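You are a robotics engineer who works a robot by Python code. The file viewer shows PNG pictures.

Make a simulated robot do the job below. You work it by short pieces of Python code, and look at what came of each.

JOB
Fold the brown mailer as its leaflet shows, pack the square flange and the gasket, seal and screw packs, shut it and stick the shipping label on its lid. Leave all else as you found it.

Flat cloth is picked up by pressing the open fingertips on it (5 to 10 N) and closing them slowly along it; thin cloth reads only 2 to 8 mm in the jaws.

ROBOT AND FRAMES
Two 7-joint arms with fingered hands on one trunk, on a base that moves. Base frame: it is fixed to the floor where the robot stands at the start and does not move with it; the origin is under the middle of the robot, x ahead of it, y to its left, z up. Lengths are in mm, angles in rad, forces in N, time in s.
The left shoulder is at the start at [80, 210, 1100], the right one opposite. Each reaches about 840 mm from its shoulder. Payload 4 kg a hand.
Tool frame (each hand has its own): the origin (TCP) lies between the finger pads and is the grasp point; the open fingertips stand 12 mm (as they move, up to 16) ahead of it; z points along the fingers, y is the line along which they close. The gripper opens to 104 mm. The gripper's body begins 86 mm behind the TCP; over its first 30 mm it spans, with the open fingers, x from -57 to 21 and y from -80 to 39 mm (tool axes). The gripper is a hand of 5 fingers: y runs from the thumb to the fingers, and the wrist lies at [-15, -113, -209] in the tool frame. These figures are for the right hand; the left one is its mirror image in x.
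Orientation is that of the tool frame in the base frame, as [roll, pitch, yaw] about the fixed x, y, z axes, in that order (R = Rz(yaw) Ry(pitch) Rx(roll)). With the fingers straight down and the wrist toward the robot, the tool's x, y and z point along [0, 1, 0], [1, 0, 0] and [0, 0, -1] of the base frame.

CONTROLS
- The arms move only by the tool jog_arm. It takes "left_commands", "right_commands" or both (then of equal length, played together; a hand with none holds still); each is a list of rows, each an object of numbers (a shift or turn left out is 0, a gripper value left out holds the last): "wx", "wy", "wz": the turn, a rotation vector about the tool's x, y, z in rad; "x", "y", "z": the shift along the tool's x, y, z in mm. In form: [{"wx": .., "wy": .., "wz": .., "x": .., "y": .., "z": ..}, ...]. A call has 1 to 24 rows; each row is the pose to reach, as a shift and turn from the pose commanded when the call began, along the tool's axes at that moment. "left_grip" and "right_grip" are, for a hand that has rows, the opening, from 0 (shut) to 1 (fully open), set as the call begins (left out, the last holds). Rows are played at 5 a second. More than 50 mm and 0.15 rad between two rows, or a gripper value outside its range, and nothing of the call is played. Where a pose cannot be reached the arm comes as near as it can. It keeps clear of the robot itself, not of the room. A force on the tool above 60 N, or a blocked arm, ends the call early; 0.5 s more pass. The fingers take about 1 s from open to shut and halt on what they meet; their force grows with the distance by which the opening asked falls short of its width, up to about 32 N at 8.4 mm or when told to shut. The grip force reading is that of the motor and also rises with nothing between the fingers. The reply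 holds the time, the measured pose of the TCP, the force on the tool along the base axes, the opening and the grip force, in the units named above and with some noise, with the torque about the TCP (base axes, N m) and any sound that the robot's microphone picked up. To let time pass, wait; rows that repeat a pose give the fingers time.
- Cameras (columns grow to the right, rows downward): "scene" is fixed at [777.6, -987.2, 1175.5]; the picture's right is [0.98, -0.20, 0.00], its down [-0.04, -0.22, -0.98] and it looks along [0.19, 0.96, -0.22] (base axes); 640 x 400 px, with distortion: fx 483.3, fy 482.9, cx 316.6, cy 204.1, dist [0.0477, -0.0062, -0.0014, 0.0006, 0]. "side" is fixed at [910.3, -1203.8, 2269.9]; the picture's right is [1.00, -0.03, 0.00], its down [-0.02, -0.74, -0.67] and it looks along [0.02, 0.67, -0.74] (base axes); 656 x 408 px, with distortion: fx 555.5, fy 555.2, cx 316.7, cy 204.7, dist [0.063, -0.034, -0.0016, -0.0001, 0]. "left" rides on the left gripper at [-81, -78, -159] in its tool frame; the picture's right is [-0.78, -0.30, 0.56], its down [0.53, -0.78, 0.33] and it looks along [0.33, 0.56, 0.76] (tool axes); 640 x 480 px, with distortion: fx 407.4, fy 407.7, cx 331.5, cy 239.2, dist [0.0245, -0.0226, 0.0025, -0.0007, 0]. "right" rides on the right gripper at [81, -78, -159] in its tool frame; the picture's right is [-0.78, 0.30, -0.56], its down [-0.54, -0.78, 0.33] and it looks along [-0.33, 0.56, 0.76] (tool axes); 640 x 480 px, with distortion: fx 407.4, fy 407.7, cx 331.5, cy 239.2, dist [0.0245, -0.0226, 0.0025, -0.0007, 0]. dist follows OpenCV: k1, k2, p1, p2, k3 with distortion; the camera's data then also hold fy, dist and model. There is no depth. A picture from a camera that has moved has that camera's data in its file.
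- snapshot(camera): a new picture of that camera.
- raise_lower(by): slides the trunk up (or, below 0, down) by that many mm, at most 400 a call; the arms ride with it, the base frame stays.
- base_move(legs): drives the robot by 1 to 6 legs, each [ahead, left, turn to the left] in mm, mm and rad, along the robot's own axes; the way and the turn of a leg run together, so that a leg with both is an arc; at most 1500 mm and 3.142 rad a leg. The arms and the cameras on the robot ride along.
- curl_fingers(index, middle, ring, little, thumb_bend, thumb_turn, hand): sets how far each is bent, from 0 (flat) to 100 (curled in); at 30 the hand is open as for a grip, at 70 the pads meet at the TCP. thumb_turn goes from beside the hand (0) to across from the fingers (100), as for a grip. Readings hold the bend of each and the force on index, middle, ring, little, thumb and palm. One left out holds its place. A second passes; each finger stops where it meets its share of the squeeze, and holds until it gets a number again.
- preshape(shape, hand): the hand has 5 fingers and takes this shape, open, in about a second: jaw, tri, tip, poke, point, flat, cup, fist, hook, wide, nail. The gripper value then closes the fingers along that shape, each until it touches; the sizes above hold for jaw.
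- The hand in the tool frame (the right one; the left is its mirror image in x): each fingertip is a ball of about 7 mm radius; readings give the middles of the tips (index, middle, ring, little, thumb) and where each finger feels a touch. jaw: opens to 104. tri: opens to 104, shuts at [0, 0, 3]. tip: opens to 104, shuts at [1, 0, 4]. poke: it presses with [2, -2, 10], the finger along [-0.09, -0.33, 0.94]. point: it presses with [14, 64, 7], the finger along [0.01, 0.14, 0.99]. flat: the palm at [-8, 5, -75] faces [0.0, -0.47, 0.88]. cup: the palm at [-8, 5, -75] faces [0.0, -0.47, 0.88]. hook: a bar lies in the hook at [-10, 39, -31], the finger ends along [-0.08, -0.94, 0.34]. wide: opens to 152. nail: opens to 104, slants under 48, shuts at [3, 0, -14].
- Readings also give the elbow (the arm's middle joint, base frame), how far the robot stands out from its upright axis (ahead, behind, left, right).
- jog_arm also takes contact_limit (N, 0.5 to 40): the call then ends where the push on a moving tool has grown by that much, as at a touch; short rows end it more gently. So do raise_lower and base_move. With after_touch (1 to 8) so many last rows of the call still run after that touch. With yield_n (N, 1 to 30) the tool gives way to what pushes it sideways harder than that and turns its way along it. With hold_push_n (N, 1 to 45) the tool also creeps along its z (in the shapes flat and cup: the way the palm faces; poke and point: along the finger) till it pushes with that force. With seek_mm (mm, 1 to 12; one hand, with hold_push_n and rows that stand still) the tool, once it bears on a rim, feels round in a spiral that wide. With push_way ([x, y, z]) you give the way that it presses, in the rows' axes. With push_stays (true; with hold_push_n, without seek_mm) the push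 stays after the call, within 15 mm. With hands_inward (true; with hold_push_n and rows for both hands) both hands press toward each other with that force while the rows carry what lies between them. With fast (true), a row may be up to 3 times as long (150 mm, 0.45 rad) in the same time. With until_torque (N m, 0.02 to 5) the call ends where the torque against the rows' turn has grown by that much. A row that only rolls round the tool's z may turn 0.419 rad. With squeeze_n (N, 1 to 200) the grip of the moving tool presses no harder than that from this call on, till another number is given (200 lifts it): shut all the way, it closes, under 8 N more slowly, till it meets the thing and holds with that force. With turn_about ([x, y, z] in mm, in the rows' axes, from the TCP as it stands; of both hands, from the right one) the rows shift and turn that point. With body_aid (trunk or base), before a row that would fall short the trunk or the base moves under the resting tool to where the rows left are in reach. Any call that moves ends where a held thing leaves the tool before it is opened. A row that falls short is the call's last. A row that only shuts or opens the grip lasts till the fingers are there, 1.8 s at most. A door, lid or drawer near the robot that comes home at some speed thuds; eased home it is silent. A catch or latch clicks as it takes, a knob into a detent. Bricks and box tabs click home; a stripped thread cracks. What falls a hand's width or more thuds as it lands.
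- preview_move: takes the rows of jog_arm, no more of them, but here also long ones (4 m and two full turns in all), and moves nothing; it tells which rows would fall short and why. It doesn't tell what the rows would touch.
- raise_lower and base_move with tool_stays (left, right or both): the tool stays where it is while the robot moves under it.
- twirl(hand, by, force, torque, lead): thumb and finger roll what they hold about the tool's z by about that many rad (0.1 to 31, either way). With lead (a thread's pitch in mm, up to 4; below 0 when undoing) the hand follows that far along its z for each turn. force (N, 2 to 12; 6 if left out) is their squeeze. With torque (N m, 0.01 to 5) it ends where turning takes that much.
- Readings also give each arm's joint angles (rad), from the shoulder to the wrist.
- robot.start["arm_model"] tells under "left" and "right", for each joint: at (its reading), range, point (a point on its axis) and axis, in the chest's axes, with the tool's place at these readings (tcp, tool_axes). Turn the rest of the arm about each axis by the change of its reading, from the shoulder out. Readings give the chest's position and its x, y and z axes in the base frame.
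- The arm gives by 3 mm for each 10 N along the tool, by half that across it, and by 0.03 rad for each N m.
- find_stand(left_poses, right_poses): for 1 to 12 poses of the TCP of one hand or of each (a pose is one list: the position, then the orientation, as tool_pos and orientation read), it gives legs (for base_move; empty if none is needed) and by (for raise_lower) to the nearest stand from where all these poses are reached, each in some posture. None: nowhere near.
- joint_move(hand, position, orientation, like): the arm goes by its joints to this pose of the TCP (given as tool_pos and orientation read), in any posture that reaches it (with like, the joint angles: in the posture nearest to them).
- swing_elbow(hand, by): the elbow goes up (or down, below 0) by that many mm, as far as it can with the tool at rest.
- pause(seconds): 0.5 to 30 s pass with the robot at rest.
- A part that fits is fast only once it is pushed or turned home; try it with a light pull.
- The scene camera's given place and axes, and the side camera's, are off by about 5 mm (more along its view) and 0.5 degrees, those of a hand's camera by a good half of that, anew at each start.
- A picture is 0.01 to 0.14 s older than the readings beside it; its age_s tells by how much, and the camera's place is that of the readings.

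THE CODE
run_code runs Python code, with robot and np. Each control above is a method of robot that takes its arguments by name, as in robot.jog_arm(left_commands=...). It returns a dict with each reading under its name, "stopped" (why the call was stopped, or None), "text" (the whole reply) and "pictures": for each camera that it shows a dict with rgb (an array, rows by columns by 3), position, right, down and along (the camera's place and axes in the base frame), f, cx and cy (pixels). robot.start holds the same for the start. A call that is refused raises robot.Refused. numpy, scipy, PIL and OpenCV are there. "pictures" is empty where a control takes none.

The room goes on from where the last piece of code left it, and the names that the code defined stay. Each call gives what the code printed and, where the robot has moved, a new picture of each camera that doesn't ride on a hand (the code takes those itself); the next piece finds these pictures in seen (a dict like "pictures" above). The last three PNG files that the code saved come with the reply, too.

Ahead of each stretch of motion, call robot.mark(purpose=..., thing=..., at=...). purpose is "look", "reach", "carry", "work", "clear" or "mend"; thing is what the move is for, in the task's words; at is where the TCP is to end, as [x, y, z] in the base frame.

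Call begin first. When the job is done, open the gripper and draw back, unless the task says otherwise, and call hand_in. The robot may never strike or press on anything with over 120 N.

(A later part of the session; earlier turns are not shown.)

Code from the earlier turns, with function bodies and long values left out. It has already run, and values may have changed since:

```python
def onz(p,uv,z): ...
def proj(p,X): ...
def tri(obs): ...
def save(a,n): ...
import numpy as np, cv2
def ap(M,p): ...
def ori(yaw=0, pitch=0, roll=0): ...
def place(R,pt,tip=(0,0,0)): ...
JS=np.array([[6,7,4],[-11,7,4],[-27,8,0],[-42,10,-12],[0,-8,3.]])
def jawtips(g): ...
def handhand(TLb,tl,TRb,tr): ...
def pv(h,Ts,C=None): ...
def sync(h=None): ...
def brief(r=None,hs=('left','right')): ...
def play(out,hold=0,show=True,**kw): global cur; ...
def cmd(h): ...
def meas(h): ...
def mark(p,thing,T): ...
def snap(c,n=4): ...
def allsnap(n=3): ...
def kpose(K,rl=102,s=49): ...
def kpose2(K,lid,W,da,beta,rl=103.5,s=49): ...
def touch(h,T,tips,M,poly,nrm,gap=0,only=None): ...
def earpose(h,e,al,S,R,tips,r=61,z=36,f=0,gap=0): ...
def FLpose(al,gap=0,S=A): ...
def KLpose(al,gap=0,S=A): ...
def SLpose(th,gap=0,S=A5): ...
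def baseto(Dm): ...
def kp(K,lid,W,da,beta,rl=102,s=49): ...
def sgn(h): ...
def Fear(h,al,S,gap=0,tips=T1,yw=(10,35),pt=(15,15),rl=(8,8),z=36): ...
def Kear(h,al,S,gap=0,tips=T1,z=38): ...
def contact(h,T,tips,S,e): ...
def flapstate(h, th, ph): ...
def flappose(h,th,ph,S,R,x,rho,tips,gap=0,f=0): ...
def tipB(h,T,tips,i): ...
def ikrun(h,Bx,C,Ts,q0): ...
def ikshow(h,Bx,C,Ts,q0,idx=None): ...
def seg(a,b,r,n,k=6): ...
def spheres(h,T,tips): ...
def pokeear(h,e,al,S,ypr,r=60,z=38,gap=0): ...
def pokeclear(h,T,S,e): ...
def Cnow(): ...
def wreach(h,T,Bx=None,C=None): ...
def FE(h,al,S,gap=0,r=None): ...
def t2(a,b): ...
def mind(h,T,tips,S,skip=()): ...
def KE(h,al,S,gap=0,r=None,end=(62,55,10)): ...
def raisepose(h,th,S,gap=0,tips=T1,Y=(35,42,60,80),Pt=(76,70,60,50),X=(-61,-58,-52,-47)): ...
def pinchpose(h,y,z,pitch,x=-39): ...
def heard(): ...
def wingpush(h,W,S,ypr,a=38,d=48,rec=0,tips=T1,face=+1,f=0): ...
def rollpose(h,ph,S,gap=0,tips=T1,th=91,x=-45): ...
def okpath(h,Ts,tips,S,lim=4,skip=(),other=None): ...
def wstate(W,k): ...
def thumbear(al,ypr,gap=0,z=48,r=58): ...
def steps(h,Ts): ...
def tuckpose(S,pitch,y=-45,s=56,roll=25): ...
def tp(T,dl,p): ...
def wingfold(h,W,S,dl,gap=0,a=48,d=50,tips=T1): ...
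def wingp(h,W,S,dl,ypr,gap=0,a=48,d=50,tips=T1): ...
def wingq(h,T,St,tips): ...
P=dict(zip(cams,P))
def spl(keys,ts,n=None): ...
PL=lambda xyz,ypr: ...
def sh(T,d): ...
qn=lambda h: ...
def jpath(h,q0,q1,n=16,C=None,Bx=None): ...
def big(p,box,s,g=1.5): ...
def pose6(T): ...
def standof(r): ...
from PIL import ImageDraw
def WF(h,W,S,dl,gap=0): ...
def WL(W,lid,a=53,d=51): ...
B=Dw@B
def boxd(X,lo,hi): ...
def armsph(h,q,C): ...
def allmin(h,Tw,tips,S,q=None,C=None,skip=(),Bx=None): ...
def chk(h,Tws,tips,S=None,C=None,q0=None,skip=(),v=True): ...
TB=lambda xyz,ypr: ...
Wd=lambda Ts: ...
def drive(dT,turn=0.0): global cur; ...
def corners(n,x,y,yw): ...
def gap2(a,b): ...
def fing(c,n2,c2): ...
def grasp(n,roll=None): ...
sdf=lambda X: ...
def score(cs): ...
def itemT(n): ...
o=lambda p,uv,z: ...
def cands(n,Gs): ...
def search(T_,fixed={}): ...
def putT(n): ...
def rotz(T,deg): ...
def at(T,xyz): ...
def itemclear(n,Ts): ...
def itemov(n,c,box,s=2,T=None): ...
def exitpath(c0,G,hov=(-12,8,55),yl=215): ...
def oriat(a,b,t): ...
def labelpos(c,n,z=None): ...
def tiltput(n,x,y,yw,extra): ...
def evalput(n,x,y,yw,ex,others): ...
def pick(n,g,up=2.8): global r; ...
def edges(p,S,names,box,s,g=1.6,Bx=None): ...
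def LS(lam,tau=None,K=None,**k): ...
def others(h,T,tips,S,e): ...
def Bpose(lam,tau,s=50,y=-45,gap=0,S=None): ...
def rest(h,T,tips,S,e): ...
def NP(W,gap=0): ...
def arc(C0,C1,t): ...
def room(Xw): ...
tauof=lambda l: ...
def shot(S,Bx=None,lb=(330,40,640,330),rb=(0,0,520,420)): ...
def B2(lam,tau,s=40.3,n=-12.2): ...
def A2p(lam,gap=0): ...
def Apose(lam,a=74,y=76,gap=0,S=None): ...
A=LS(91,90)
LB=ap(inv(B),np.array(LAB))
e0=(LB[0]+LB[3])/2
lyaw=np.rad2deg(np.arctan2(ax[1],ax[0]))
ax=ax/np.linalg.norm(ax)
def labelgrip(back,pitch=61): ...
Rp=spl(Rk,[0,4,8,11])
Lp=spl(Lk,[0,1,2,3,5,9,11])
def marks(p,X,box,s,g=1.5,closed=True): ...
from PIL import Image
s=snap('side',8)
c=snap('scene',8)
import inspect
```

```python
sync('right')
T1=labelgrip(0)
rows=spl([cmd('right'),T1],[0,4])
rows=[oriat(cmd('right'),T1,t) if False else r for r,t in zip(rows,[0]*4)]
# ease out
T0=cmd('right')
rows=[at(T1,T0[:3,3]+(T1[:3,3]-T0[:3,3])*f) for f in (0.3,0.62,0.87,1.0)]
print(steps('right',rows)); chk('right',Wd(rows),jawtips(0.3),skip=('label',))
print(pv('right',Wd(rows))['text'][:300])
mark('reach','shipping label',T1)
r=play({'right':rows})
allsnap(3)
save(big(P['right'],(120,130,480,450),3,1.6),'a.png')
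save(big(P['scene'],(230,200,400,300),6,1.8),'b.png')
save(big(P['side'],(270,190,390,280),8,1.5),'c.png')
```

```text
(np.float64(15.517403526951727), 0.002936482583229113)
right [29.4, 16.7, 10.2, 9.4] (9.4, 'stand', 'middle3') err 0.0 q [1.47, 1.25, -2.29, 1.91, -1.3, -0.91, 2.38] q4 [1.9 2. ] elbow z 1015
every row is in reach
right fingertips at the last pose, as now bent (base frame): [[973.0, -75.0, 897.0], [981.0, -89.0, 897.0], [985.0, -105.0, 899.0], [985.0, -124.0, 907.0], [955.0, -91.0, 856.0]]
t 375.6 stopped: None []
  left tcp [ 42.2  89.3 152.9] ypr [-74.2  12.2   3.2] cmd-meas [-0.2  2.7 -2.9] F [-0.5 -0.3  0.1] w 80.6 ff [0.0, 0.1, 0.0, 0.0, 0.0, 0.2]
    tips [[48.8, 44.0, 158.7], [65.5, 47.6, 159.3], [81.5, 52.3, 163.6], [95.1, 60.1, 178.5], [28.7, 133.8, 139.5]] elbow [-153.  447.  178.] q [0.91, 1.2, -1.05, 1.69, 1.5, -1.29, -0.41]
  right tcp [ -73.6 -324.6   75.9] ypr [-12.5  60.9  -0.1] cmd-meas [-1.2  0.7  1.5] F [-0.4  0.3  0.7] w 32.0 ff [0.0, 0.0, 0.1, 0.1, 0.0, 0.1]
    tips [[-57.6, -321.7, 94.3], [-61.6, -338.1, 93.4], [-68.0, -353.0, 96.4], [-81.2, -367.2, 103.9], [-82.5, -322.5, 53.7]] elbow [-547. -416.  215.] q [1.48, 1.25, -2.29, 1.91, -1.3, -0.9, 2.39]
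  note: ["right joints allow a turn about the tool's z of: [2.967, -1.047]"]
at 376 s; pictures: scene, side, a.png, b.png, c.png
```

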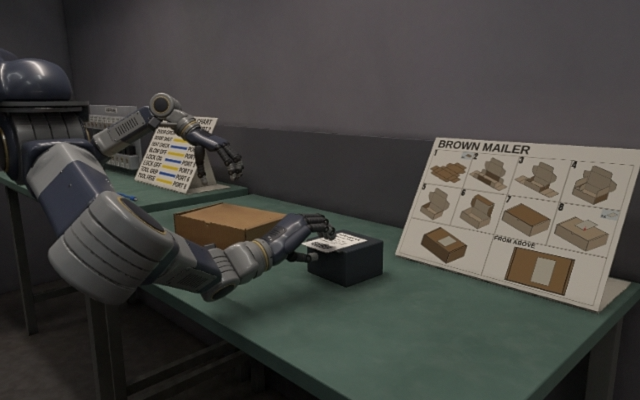

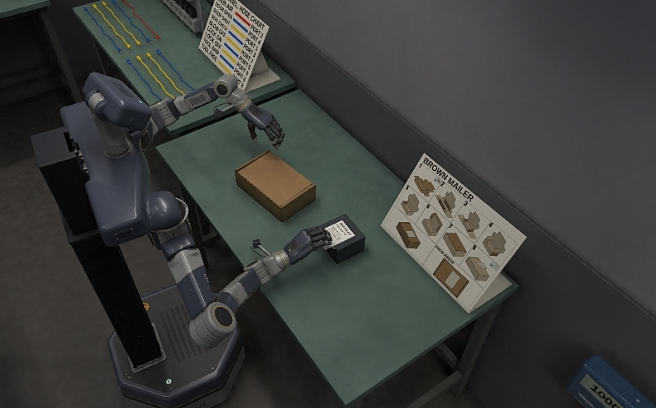

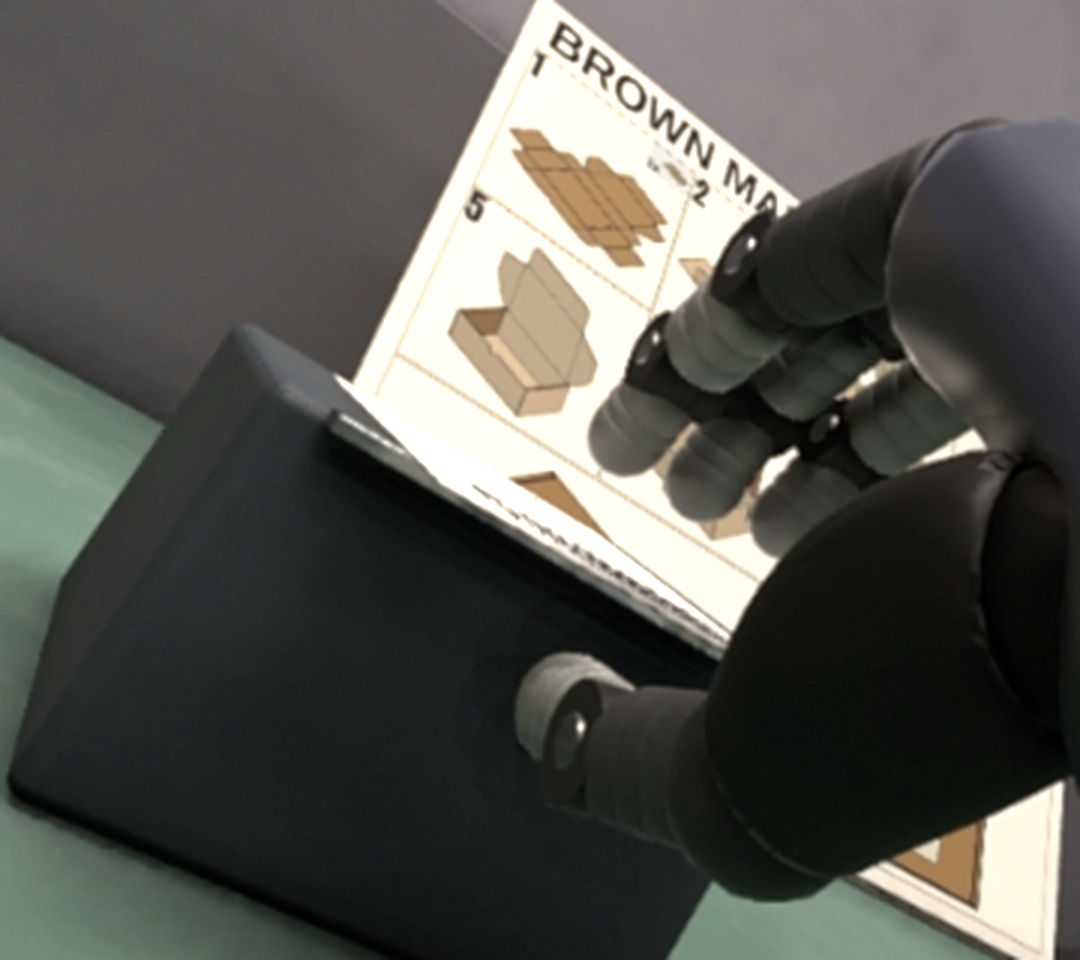

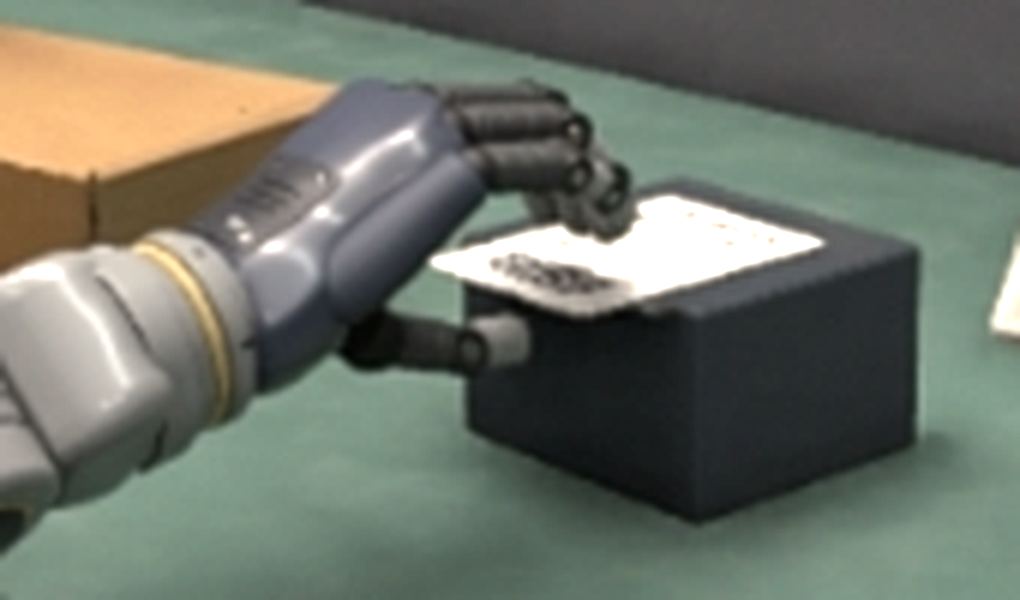

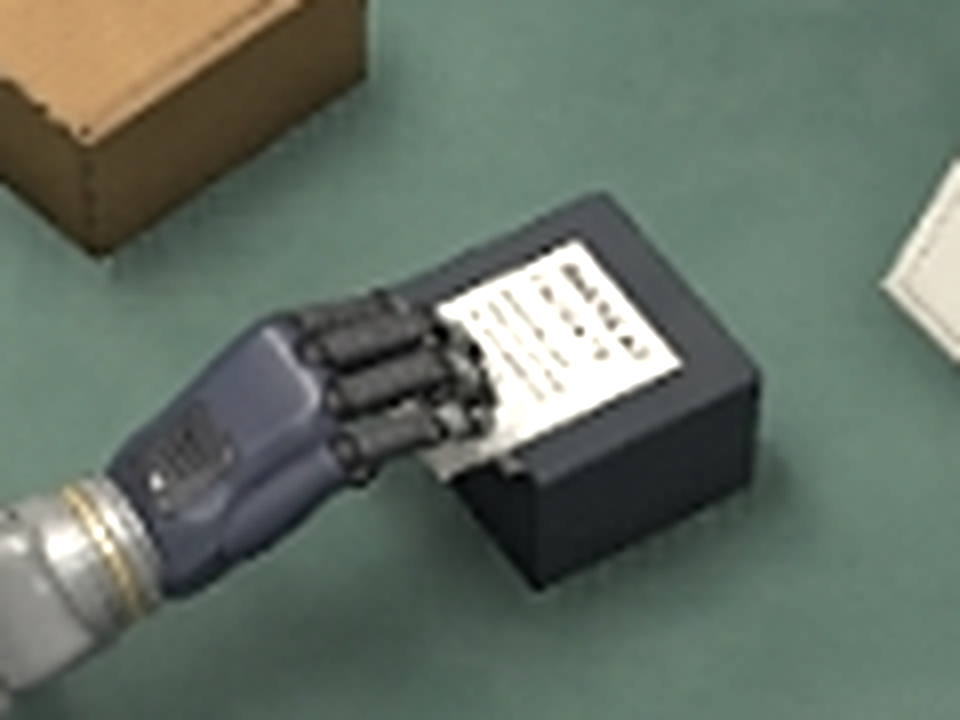

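```python
sync('right')
T1=cmd('right')
mark('reach','shipping label',T1)
r=play({'right':[T1]*5},right_grip=0.0,squeeze_n=8)
print(r['text'][-1500:])
allsnap(3)
save(big(P['right'],(120,130,480,450),3,1.3),'a.png')
save(big(P['scene'],(230,200,400,300),6,1.5),'b.png')
save(big(P['side'],(270,190,390,280),8,1.3),'c.png')
```

```text
t 377.9 stopped: None []
  left tcp [ 42.2  89.4 152.9] ypr [-74.2  12.2   3.2] cmd-meas [-0.2  2.6 -2.9] F [-1.4  0.1  0.1] w 80.6 ff [0.0, 0.0, 0.0, 0.0, 0.0, 0.0]
    tips [[48.8, 44.1, 158.7], [65.5, 47.8, 159.3], [81.4, 52.5, 163.6], [95.1, 60.2, 178.5], [28.7, 134.0, 139.5]] elbow [-153.  447.  178.] q [0.91, 1.2, -1.05, 1.69, 1.5, -1.29, -0.41]
  right tcp [ -73.9 -324.6   78. ] ypr [-11.9  61.4  -0.6] cmd-meas [ 0.3  0.  -2.1] F [0.  0.4 2.4] w 0.1 ff [5.3, 1.9, 2.0, 0.1, 6.9, 0.1]
    tips [[-67.5, -321.4, 79.6], [-70.7, -336.5, 80.1], [-78.7, -352.4, 79.0], [-93.3, -363.8, 86.1], [-75.9, -324.7, 68.7]] elbow [-548. -415.  215.] q [1.48, 1.25, -2.29, 1.91, -1.32, -0.91, 2.39]
  note: ["right joints allow a turn about the tool's z of: [2.967, -1.047]"]

left_orientation: [2.929, -0.054, 1.013]
left_force: [-1.1, -0.8, 0.1]
left_mean force: [0.25, 0.12, -0.01]
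left_torque: [0.0, 0.03, 0.02]
left_grip_width: 80.6
left_grip_force: 0.0
left_shape: jaw
left_bend: [40.0, 39.0, 39.0, 40.0, 39.0, 99.0]
left_finger forces: [0.0, 0.0, 0.0, 0.0, 0.0, 0.0]
left_fingertips: [[-6.2, 45.6, 3.6], [10.9, 46.8, 4.1], [27.7, 47.5, 0.8], [43.8, 47.0, -13.7], [-1.0, -48.3, 3.2]]
left_joint angles: [0.911, 1.201, -1.052, 1.689, 1.504, -1.286, -0.408]
left_elbow: [391.8, 437.4, 979.9]
right_tool_pos: [962.3, -87.6, 879.5]
right_orientation: [2.07, 0.005, 2.078]
right_force: [-0.2, 0.3, 2.4]
right_mean force: [-0.41, 0.01, 0.58]
right_torque: [0.01, -0.13, 0.02]
right_grip_width: 0.1
right_grip_force: 7.7
right_shape: jaw
right_bend: [70.0, 71.0, 71.0, 72.0, 68.0, 100.0]
right_finger forces: [5.3, 1.9, 2.0, 0.1, 6.9, 0.1]
right_fingertips: [[4.5, 4.1, 4.1], [-10.9, 4.5, 4.0], [-28.2, 1.4, 0.7], [-42.5, 1.9, -13.0], [-0.5, -9.1, 2.7]]
right_touch: [[5.2, 0.1, 5.3], [-12.5, 0.3, 6.6], [-27.5, -2.0, 2.7], -, [0.1, -8.1, -8.6]]
right_joint angles: [1.478, 1.248, -2.29, 1.909, -1.316, -0.909, 2.393]
right_elbow: [667.1, -470.1, 1016.3]
right joints allow a turn about the tool's z of: [2.967, -1.047]
trunk travel left (down, up): [-472.0, 368.0]
robot x, y, heading: [368.7, -59.9, 0.446]
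stands out: [588.0, 270.0, 515.0, 569.0]
chest position: [371.7, -57.9, 1097.8]
chest axes: [[0.9023, 0.4311, -0.002], [-0.4311, 0.9023, 0.0001], [0.0019, 0.0007, 1.0]]
at 378 s; pictures: scene, side, a.png, b.png, c.png
```

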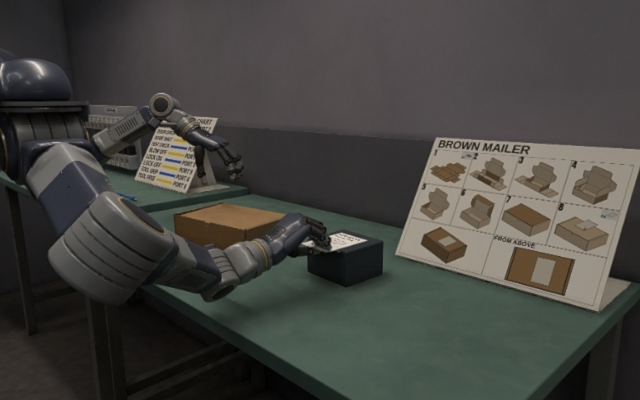

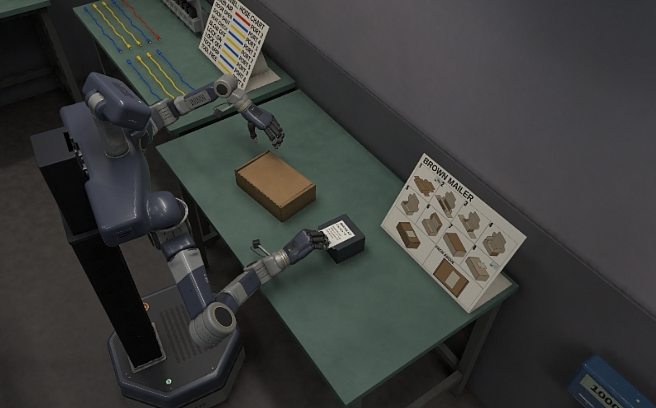

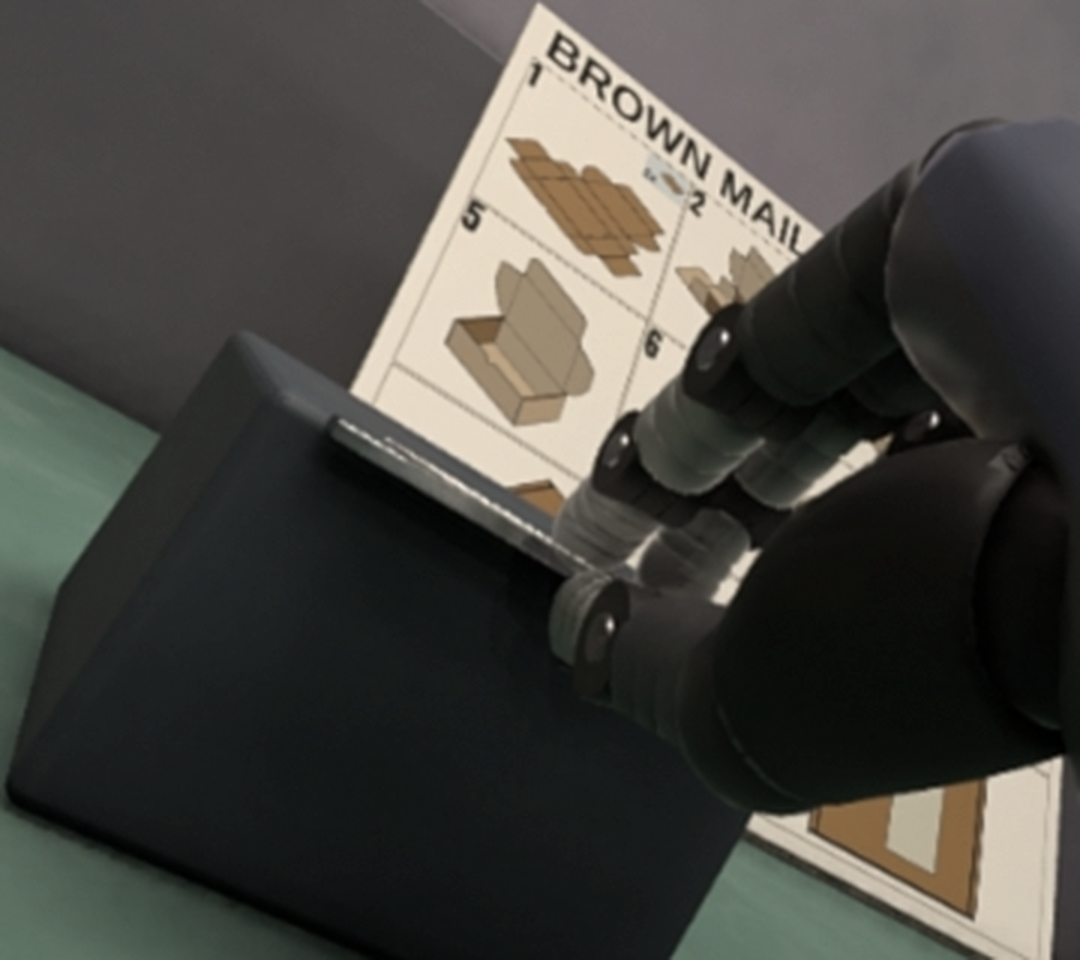

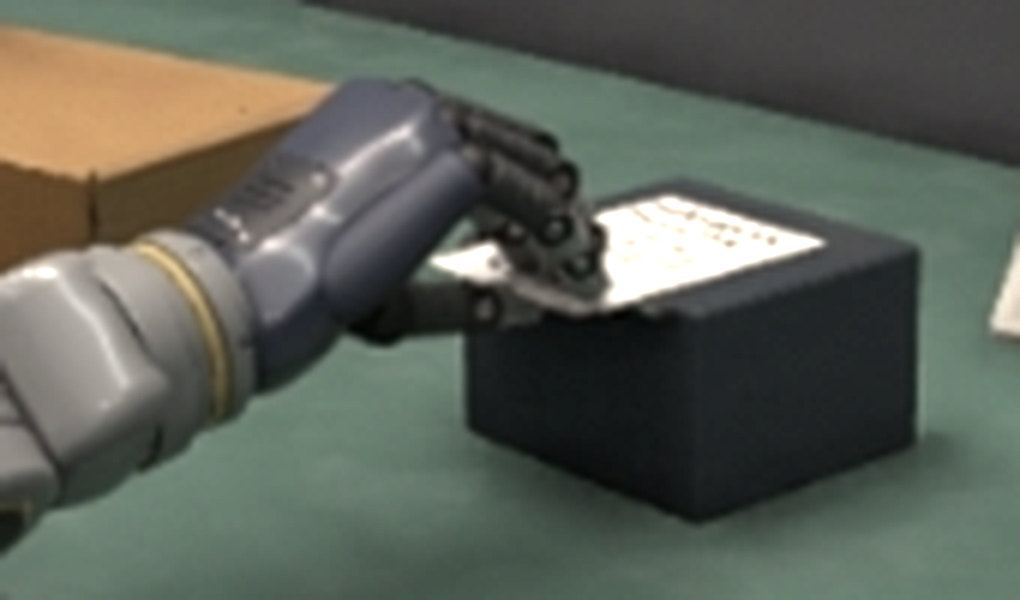

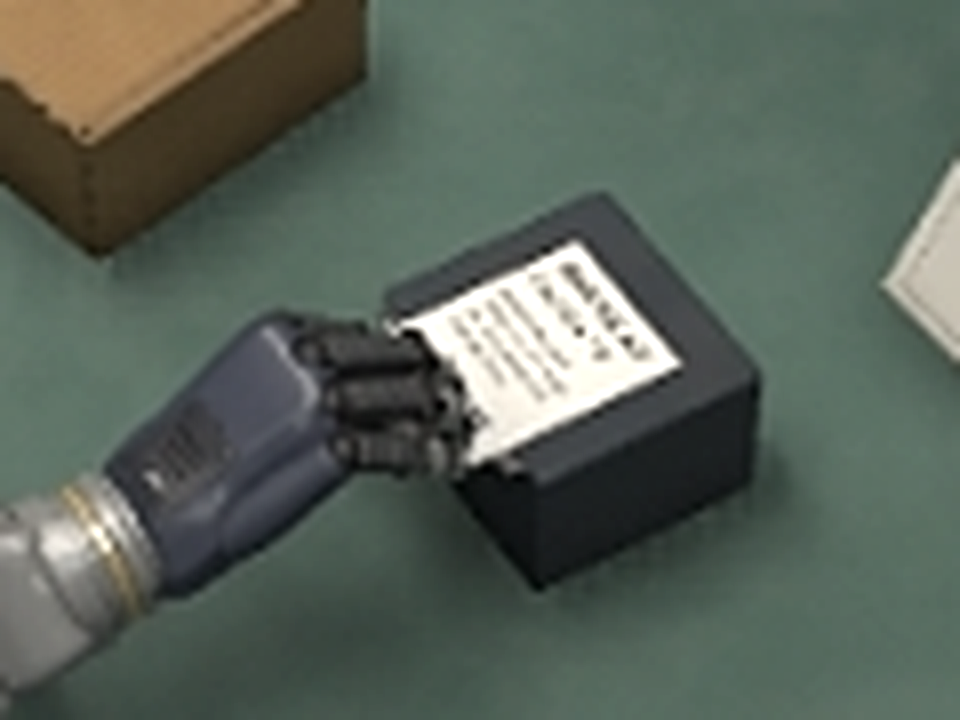

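```python
T0=cmd('right'); u=ax*[1,1,0]; u=u/np.linalg.norm(u)
rows=[sh(T0,-u*b+np.array([0,0,z])) for b,z in [(3,3),(7,7),(12,12),(17,18),(22,25)]]
print(steps('right',rows)); chk('right',Wd(rows),JS,skip=('label',))
mark('work','shipping label',rows[-1])
r=play({'right':rows},contact_limit=12)
print([l for l in r['text'].split('\n') if l.startswith(('right_touch','right_finger','right_force','right_torque','sound','stopped','heard'))])
allsnap(3)
save(big(P['right'],(120,130,480,450),3,1.3),'a.png')
save(big(P['scene'],(230,200,400,300),6,1.5),'b.png')
save(big(P['side'],(270,190,390,280),8,1.3),'c.png')
```

```text
(np.float64(8.60232526704263), 0.0)
right [1.6, 7.2, 14.2, 21.9, 29.9] (1.6, 'stand', 'index3') err 0.0 q [1.54, 1.31, -2.29, 2.02, -1.27, -0.9, 2.36] q4 [1.9 2. ] elbow z 1017
t 379.8 stopped: None []
  left tcp [ 42.2  89.3 152.9] ypr [-74.2  12.2   3.2] cmd-meas [-0.2  2.7 -2.9] F [0.5 0.1 0.9] w 80.6 ff [0.0, 0.0, 0.1, 0.0, 0.0, 0.0]
    tips [[48.8, 44.0, 158.7], [65.5, 47.6, 159.3], [81.5, 52.3, 163.6], [95.1, 60.1, 178.5], [28.7, 133.8, 139.5]] elbow [-153.  447.  178.] q [0.91, 1.2, -1.05, 1.69, 1.5, -1.29, -0.41]
  right tcp [ -95.6 -318.4  101.3] ypr [-12.3  61.2  -0.2] cmd-meas [ 0.5 -1.4 -0.4] F [-0.1 -0.1  0.5] w 0.1 ff [4.2, 1.7, 0.5, 0.1, 6.3, 0.1]
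    tips [[-89.5, -312.9, 101.6], [-93.0, -330.0, 102.2], [-100.4, -346.2, 102.2], [-115.0, -357.6, 109.3], [-96.6, -317.6, 93.0]] elbow [-570. -411.  235.] q [1.56, 1.31, -2.29, 2.03, -1.29, -0.9, 2.36]
  note: ["right joints allow a turn about the tool's z of: [2.443, -0.873]"]
['right_force: [0.0, -0.2, 0.5]', 'right_torque: [-0.01, -0.07, 0.0]', 'right_finger forces: [4.2, 1.7, 0.5, 0.1, 6.3, 0.1]', 'right_fingertips: [[6.7, 2.6, 4.0], [-10.8, 3.2, 4.0], [-28.2, 1.4, 0.7], [-42.5, 1.9, -13.0], [0.5, -7.8, 3.0]]', 'right_touch: [[6.0, -1.8, 4.6], [-10.0, -1.9, 5.6], [-26.5, -3.8, 1.7], -, [-0.1, -4.5, 0.7]]']
at 380 s; pictures: scene, side, a.png, b.png, c.png
```

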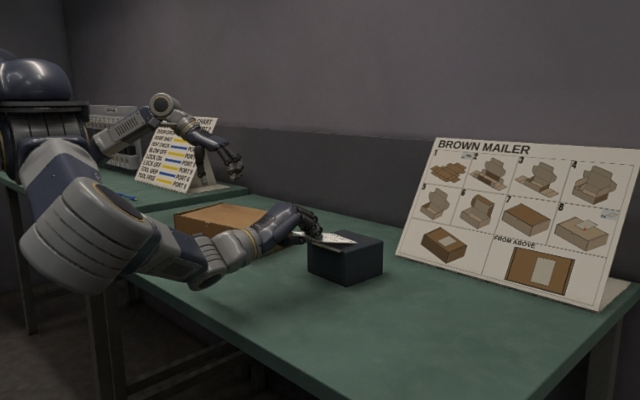

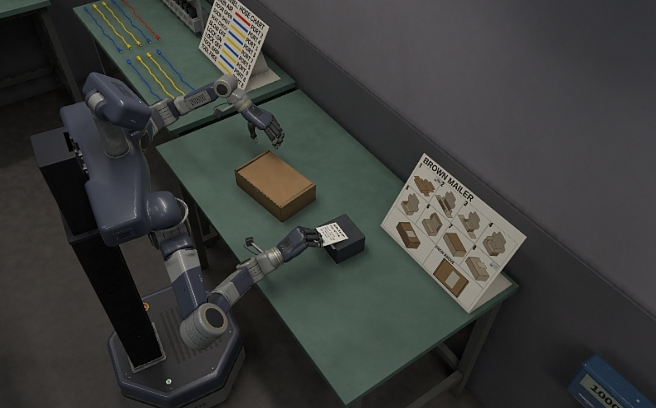

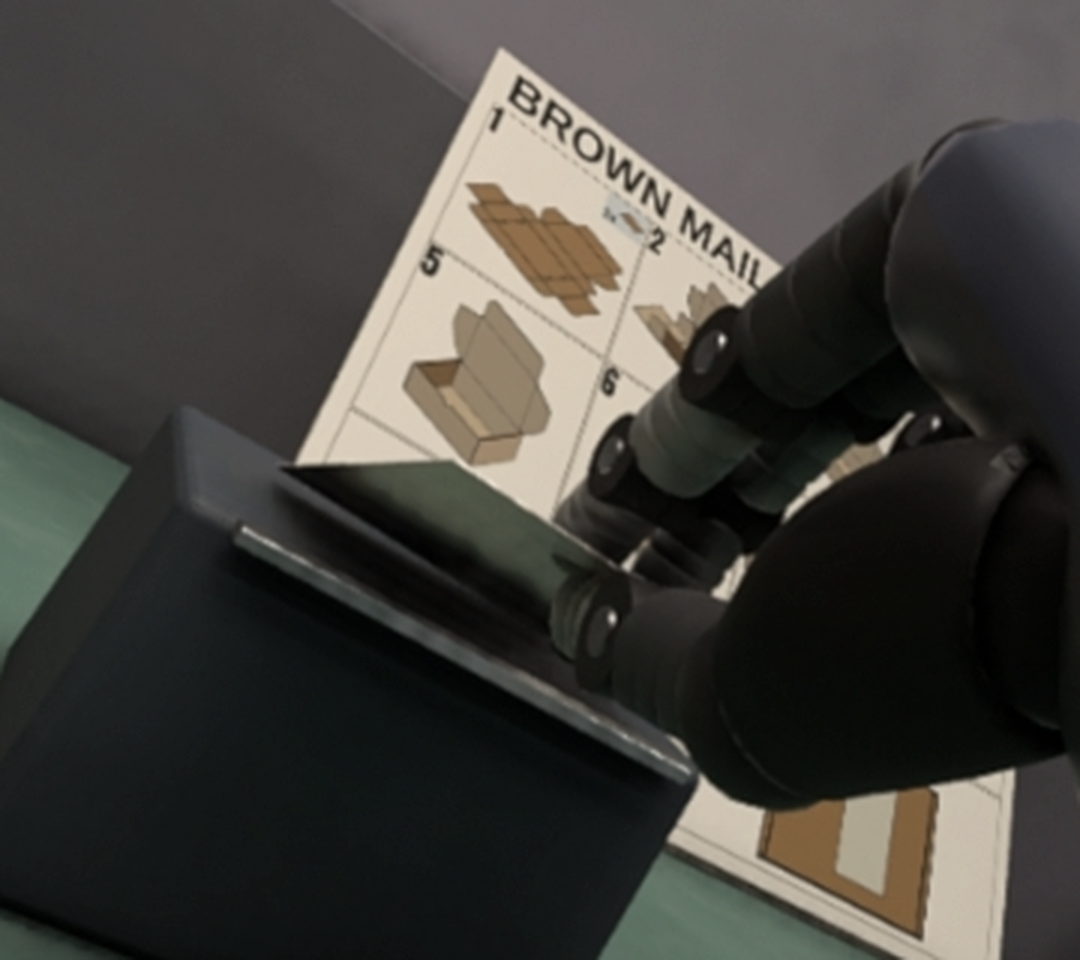

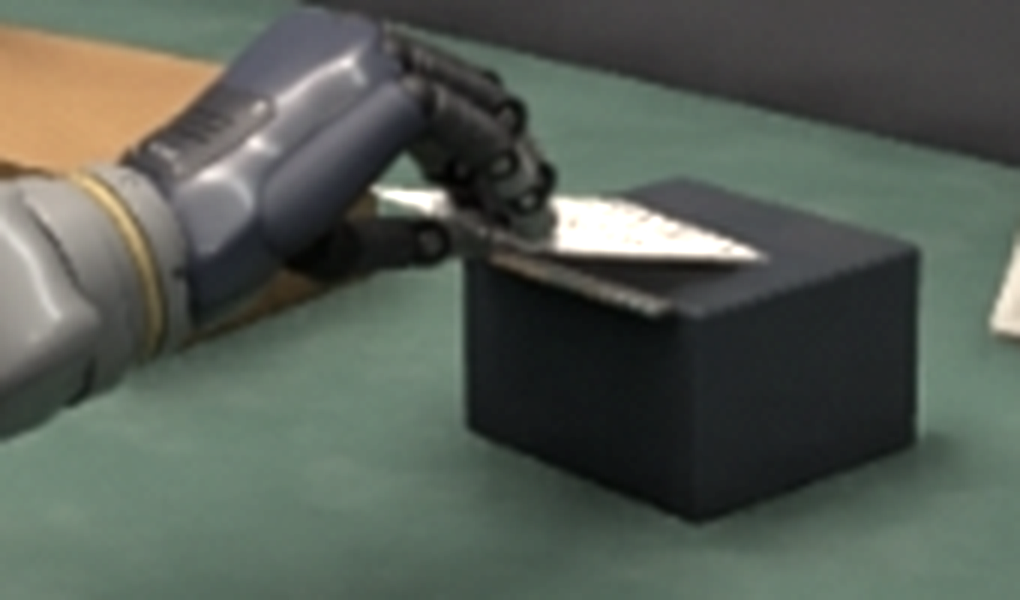

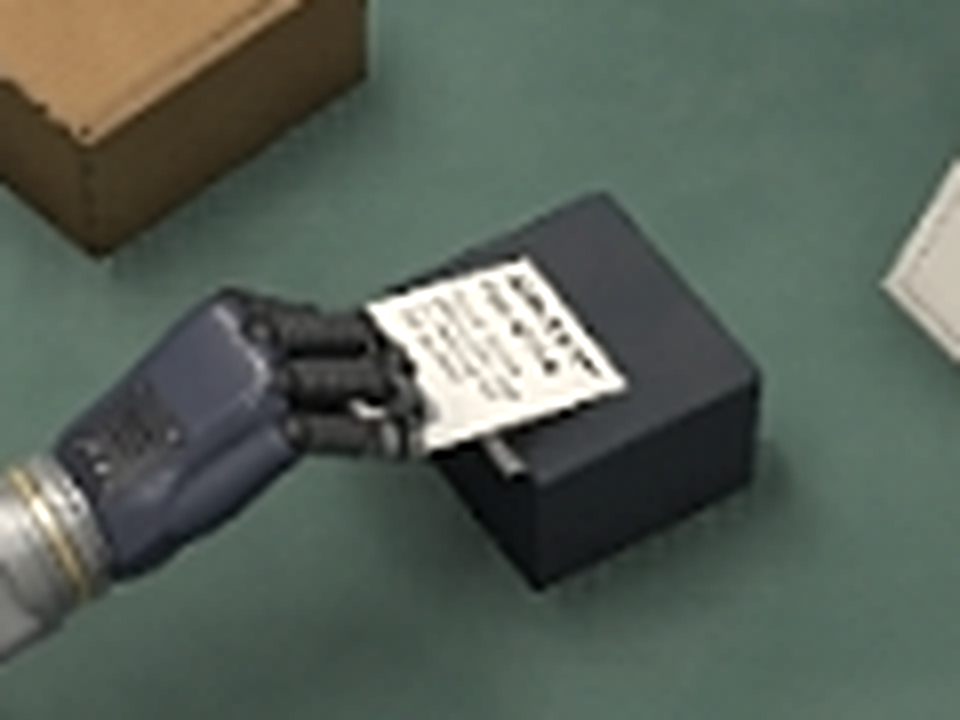

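```python
sync()
pin=np.array([0,-3,3.])
def RP(xyz,yaw=0.4,pitch=62,roll=0): return place(ori(yaw,pitch,roll),np.array(xyz,float),pin)
T0=cmd('right'); print(ap(T0,pin[None]))
keys=[T0,RP((-100,-305,140),-11,62),RP((-85,-180,165),-5,62),RP((-42,-20,150),0.4,62)]
rowsR=spl(keys,[0,3,7,13])
down=[RP((-42,-20,z),0.4,62) for z in (130,115,105,100,95)]
back=[RP((-42-b,-20,100+b*.1),0.4,62) for b in (15,30,50,80)]
print(steps('right',rowsR))
q,_=chk('right',Wd(rowsR),JS,skip=('label',))
q,_=chk('right',Wd(down),JS,q0=q,skip=('label',))
q,_=chk('right',Wd(back),jawtips(0.15),q0=q,skip=('label',))
print(pv('right',Wd(rowsR+down+back))['text'][:600])
L0=cmd('left')
L1=PL((46,30,140),(-74,6,0))
rowsL=spl([L0,L1],[0,13])
L2=PL((44,-20,92),(-74,3,0))
q,_=chk('left',Wd(rowsL+[L2]),JS*[-1,1,1],skip=('label',))
print(handhand(L1,JS*[-1,1,1],rowsR[-1],JS),handhand(L2,JS*[-1,1,1],down[-2],JS))
print(pv('left',Wd(rowsL+[L2]))['text'][:600])
```

```text
[[ -94.4 -318.6   97.2]]
(np.float64(39.46426873714063), 0.026179938779915098)
right [42.5, 54.3, 63.8, 71.8, 80.2, 98.2, 91.7, 79.4, 75.2, 74.5, 71.9, 65.7, 51.5] (42.5, 'stand', 'thumb3') err 0.0 q [0.6, 0.89, -1.92, 2.1, -0.89, -1.3, 1.53] q4 [2.1 2.3] elbow z 915
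right [41.8, 27.0, 17.2, 12.3, 7.4] (7.4, 'F', 'thumb2') err 0.0 q [0.64, 0.84, -2.08, 1.97, -1.04, -1.29, 1.69] q4 [2. 2.] elbow z 906
right [8.1, 7.2, 16.5, 43.5] (7.2, 'F', 'thumb3') err 0.0 q [0.74, 0.82, -2.35, 2.18, -1.18, -1.5, 1.61] q4 [2.  2.2] elbow z 904
every row is in reach
right fingertips at the last pose, as now bent (base frame): [[725.0, 115.0, 915.0], [736.0, 103.0, 915.0], [744.0, 87.0, 916.0], [746.0, 70.0, 922.0], [724.0, 107.0, 906.0]]
left [63.2, 62.3, 61.4, 60.4, 59.5, 58.6, 57.6, 56.7, 55.7, 54.8, 53.9, 52.9, 52.0, 4.5] (4.5, 'lid', 'thumb3') err 0.0 q [0.54, 1.25, -1.2, 1.45, 1.35, -1.2, -0.23] q4 [1.4 1.7] elbow z 982
(36.4, 'little3', 'index3') (29.4, 'little3', 'middle3')
every row is in reach
left fingertips at the last pose, as now bent (base frame): [[883.0, 190.0, 890.0], [893.0, 204.0, 890.0], [902.0, 218.0, 893.0], [910.0, 231.0, 908.0], [807.0, 245.0, 886.0]]
at 380 s; pictures: scene, side
```

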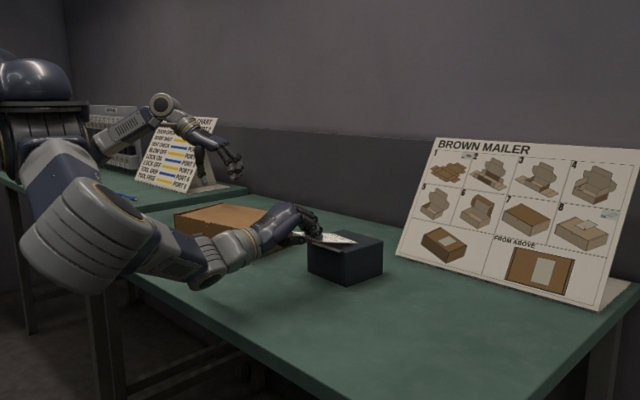

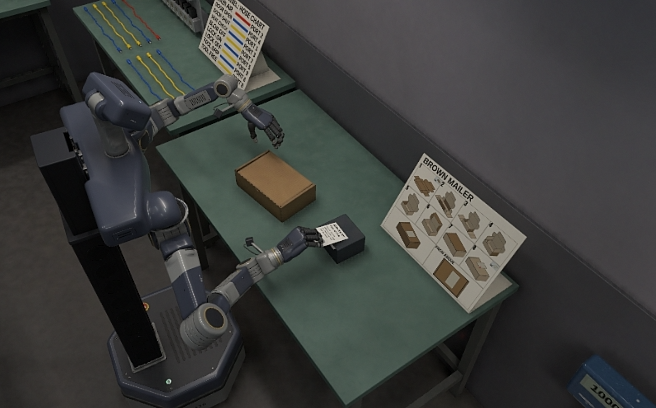

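```python
L1=PL((46,48,148),(-74,6,0))
rowsL=spl([cmd('left'),L1],[0,13])
print(steps('left',rowsL),steps('right',rowsR))
mark('carry','shipping label',rowsR[-1])
r=play({'right':rowsR,'left':rowsL},left_grip=0.0)
print([l for l in r['text'].split('\n') if l.startswith(('right_touch','right_finger','right_force','right_torque','sound','stopped','heard'))])
allsnap(4)
save(P['right']['rgb'],'a.png')
save(P['left']['rgb'],'b.png')
save(big(P['side'],(210,130,340,240),8,1.3),'c.png')
```

```text
(np.float64(3.213237733324503), 0.0092870468215468) (np.float64(39.46426873714063), 0.026179938779915098)
t 383.0 stopped: None []
  left tcp [ 46.4  47.9 146.7] ypr [-74.1   5.6   0.1] cmd-meas [-0.4  0.1  1.3] F [-0.2 -0.7 -0.1] w 0.0 ff [0.0, 0.0, 0.0, 0.0, 0.0, 0.0]
    tips [[42.4, 42.8, 142.8], [57.5, 48.8, 143.6], [74.3, 52.2, 146.8], [88.8, 55.5, 159.5], [45.0, 54.3, 142.6]] elbow [-114.  413.  207.] q [0.74, 1.3, -1.09, 1.57, 1.48, -1.32, -0.3]
  right tcp [-42.8 -22.  156.6] ypr [ 0.1 62.   0.1] cmd-meas [-0.5  1.9 -2.5] F [0.6 0.3 1.1] w 0.1 ff [4.1, 1.3, 0.6, 0.1, 5.9, 0.0]
    tips [[-38.0, -15.2, 157.0], [-37.7, -32.7, 157.5], [-42.0, -50.5, 157.6], [-53.2, -64.5, 164.3], [-45.7, -22.3, 148.4]] elbow [-338. -330.  118.] q [0.59, 0.91, -1.92, 2.12, -0.87, -1.32, 1.52]
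  note: ["left joints allow a turn about the tool's z of: [2.269, -3.491]", "right joints allow a turn about the tool's z of: [4.189, -1.222]"]
['right_force: [0.3, 0.6, 1.1]', 'right_torque: [-0.01, -0.02, 0.01]', 'right_finger forces: [4.1, 1.3, 0.6, 0.1, 5.9, 0.0]', 'right_fingertips: [[6.7, 2.6, 4.0], [-10.8, 3.2, 4.0], [-28.5, 1.2, 0.1], [-42.5, 1.9, -13.0], [-0.3, -8.6, 1.2]]', 'right_touch: [[6.6, -2.2, 3.7], [-9.6, -3.4, 2.8], [-27.4, -4.5, -0.2], -, [-0.3, -3.3, 2.4]]']
at 383 s; pictures: scene, side, a.png, b.png, c.png
```

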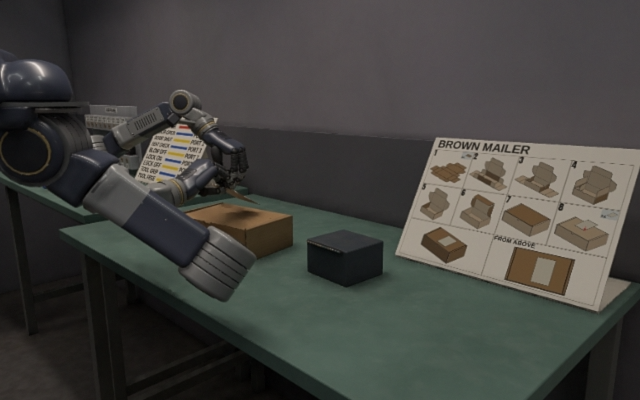

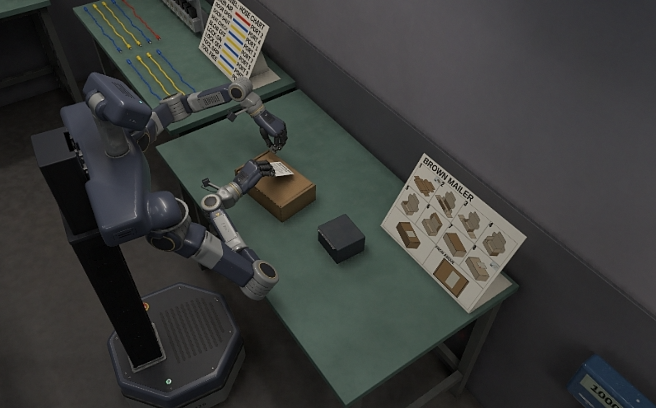

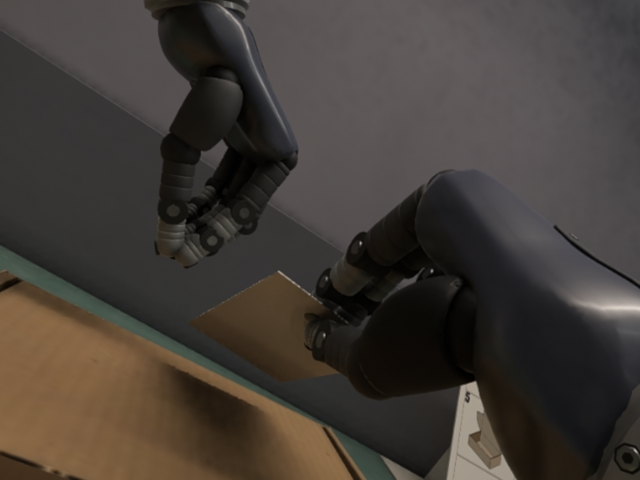

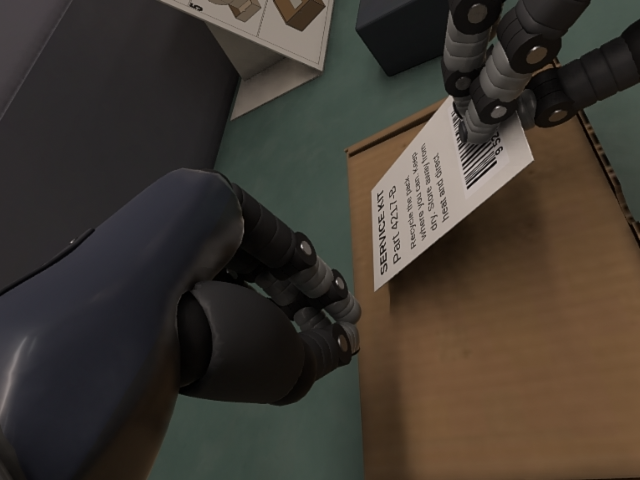

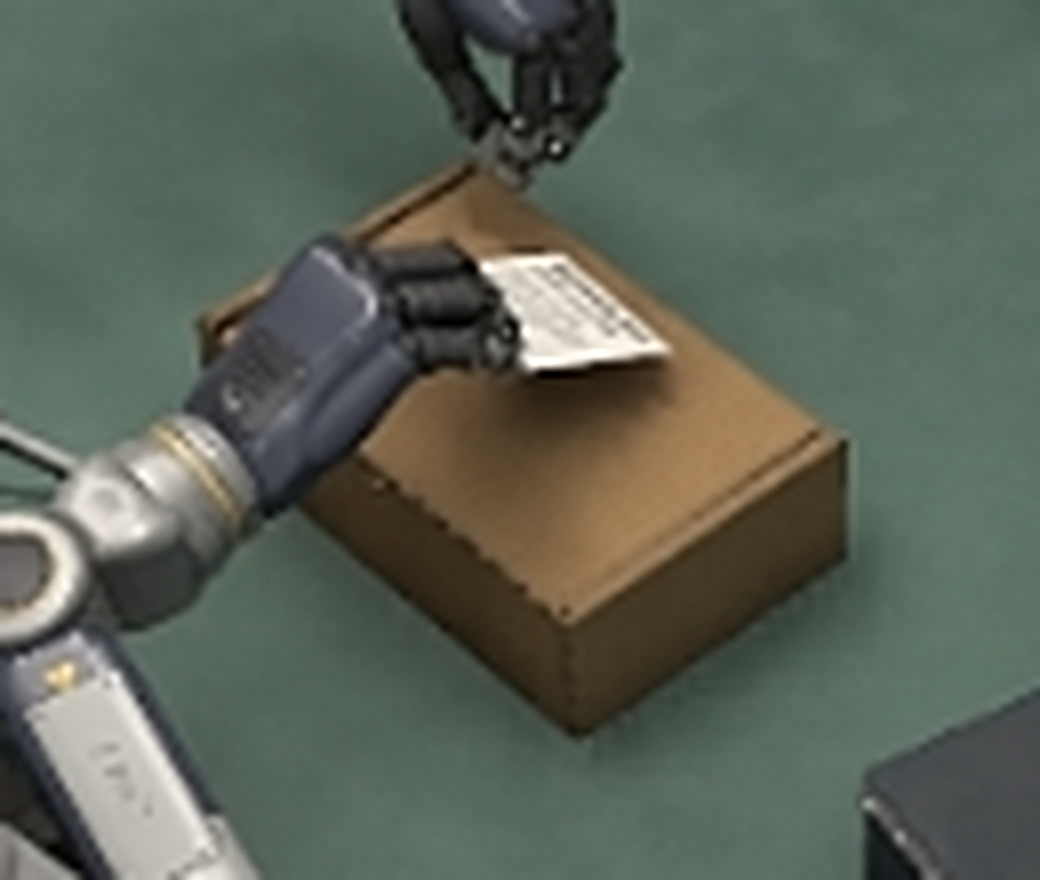

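```python
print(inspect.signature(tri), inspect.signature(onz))
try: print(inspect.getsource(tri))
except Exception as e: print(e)
save(big(P['left'],(330,60,570,310),4,1.6),'a.png')
save(big(P['right'],(170,250,390,400),5,2.0),'b.png')
print(A)
```

```text
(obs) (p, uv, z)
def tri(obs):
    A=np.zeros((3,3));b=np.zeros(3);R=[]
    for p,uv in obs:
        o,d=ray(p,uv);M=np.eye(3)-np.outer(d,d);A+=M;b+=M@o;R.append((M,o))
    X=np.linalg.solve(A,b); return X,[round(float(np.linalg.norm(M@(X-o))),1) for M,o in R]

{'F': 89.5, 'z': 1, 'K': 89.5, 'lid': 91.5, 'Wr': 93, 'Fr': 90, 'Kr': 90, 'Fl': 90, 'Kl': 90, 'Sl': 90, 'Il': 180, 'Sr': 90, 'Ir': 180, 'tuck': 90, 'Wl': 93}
at 383 s; pictures: a.png, b.png
```

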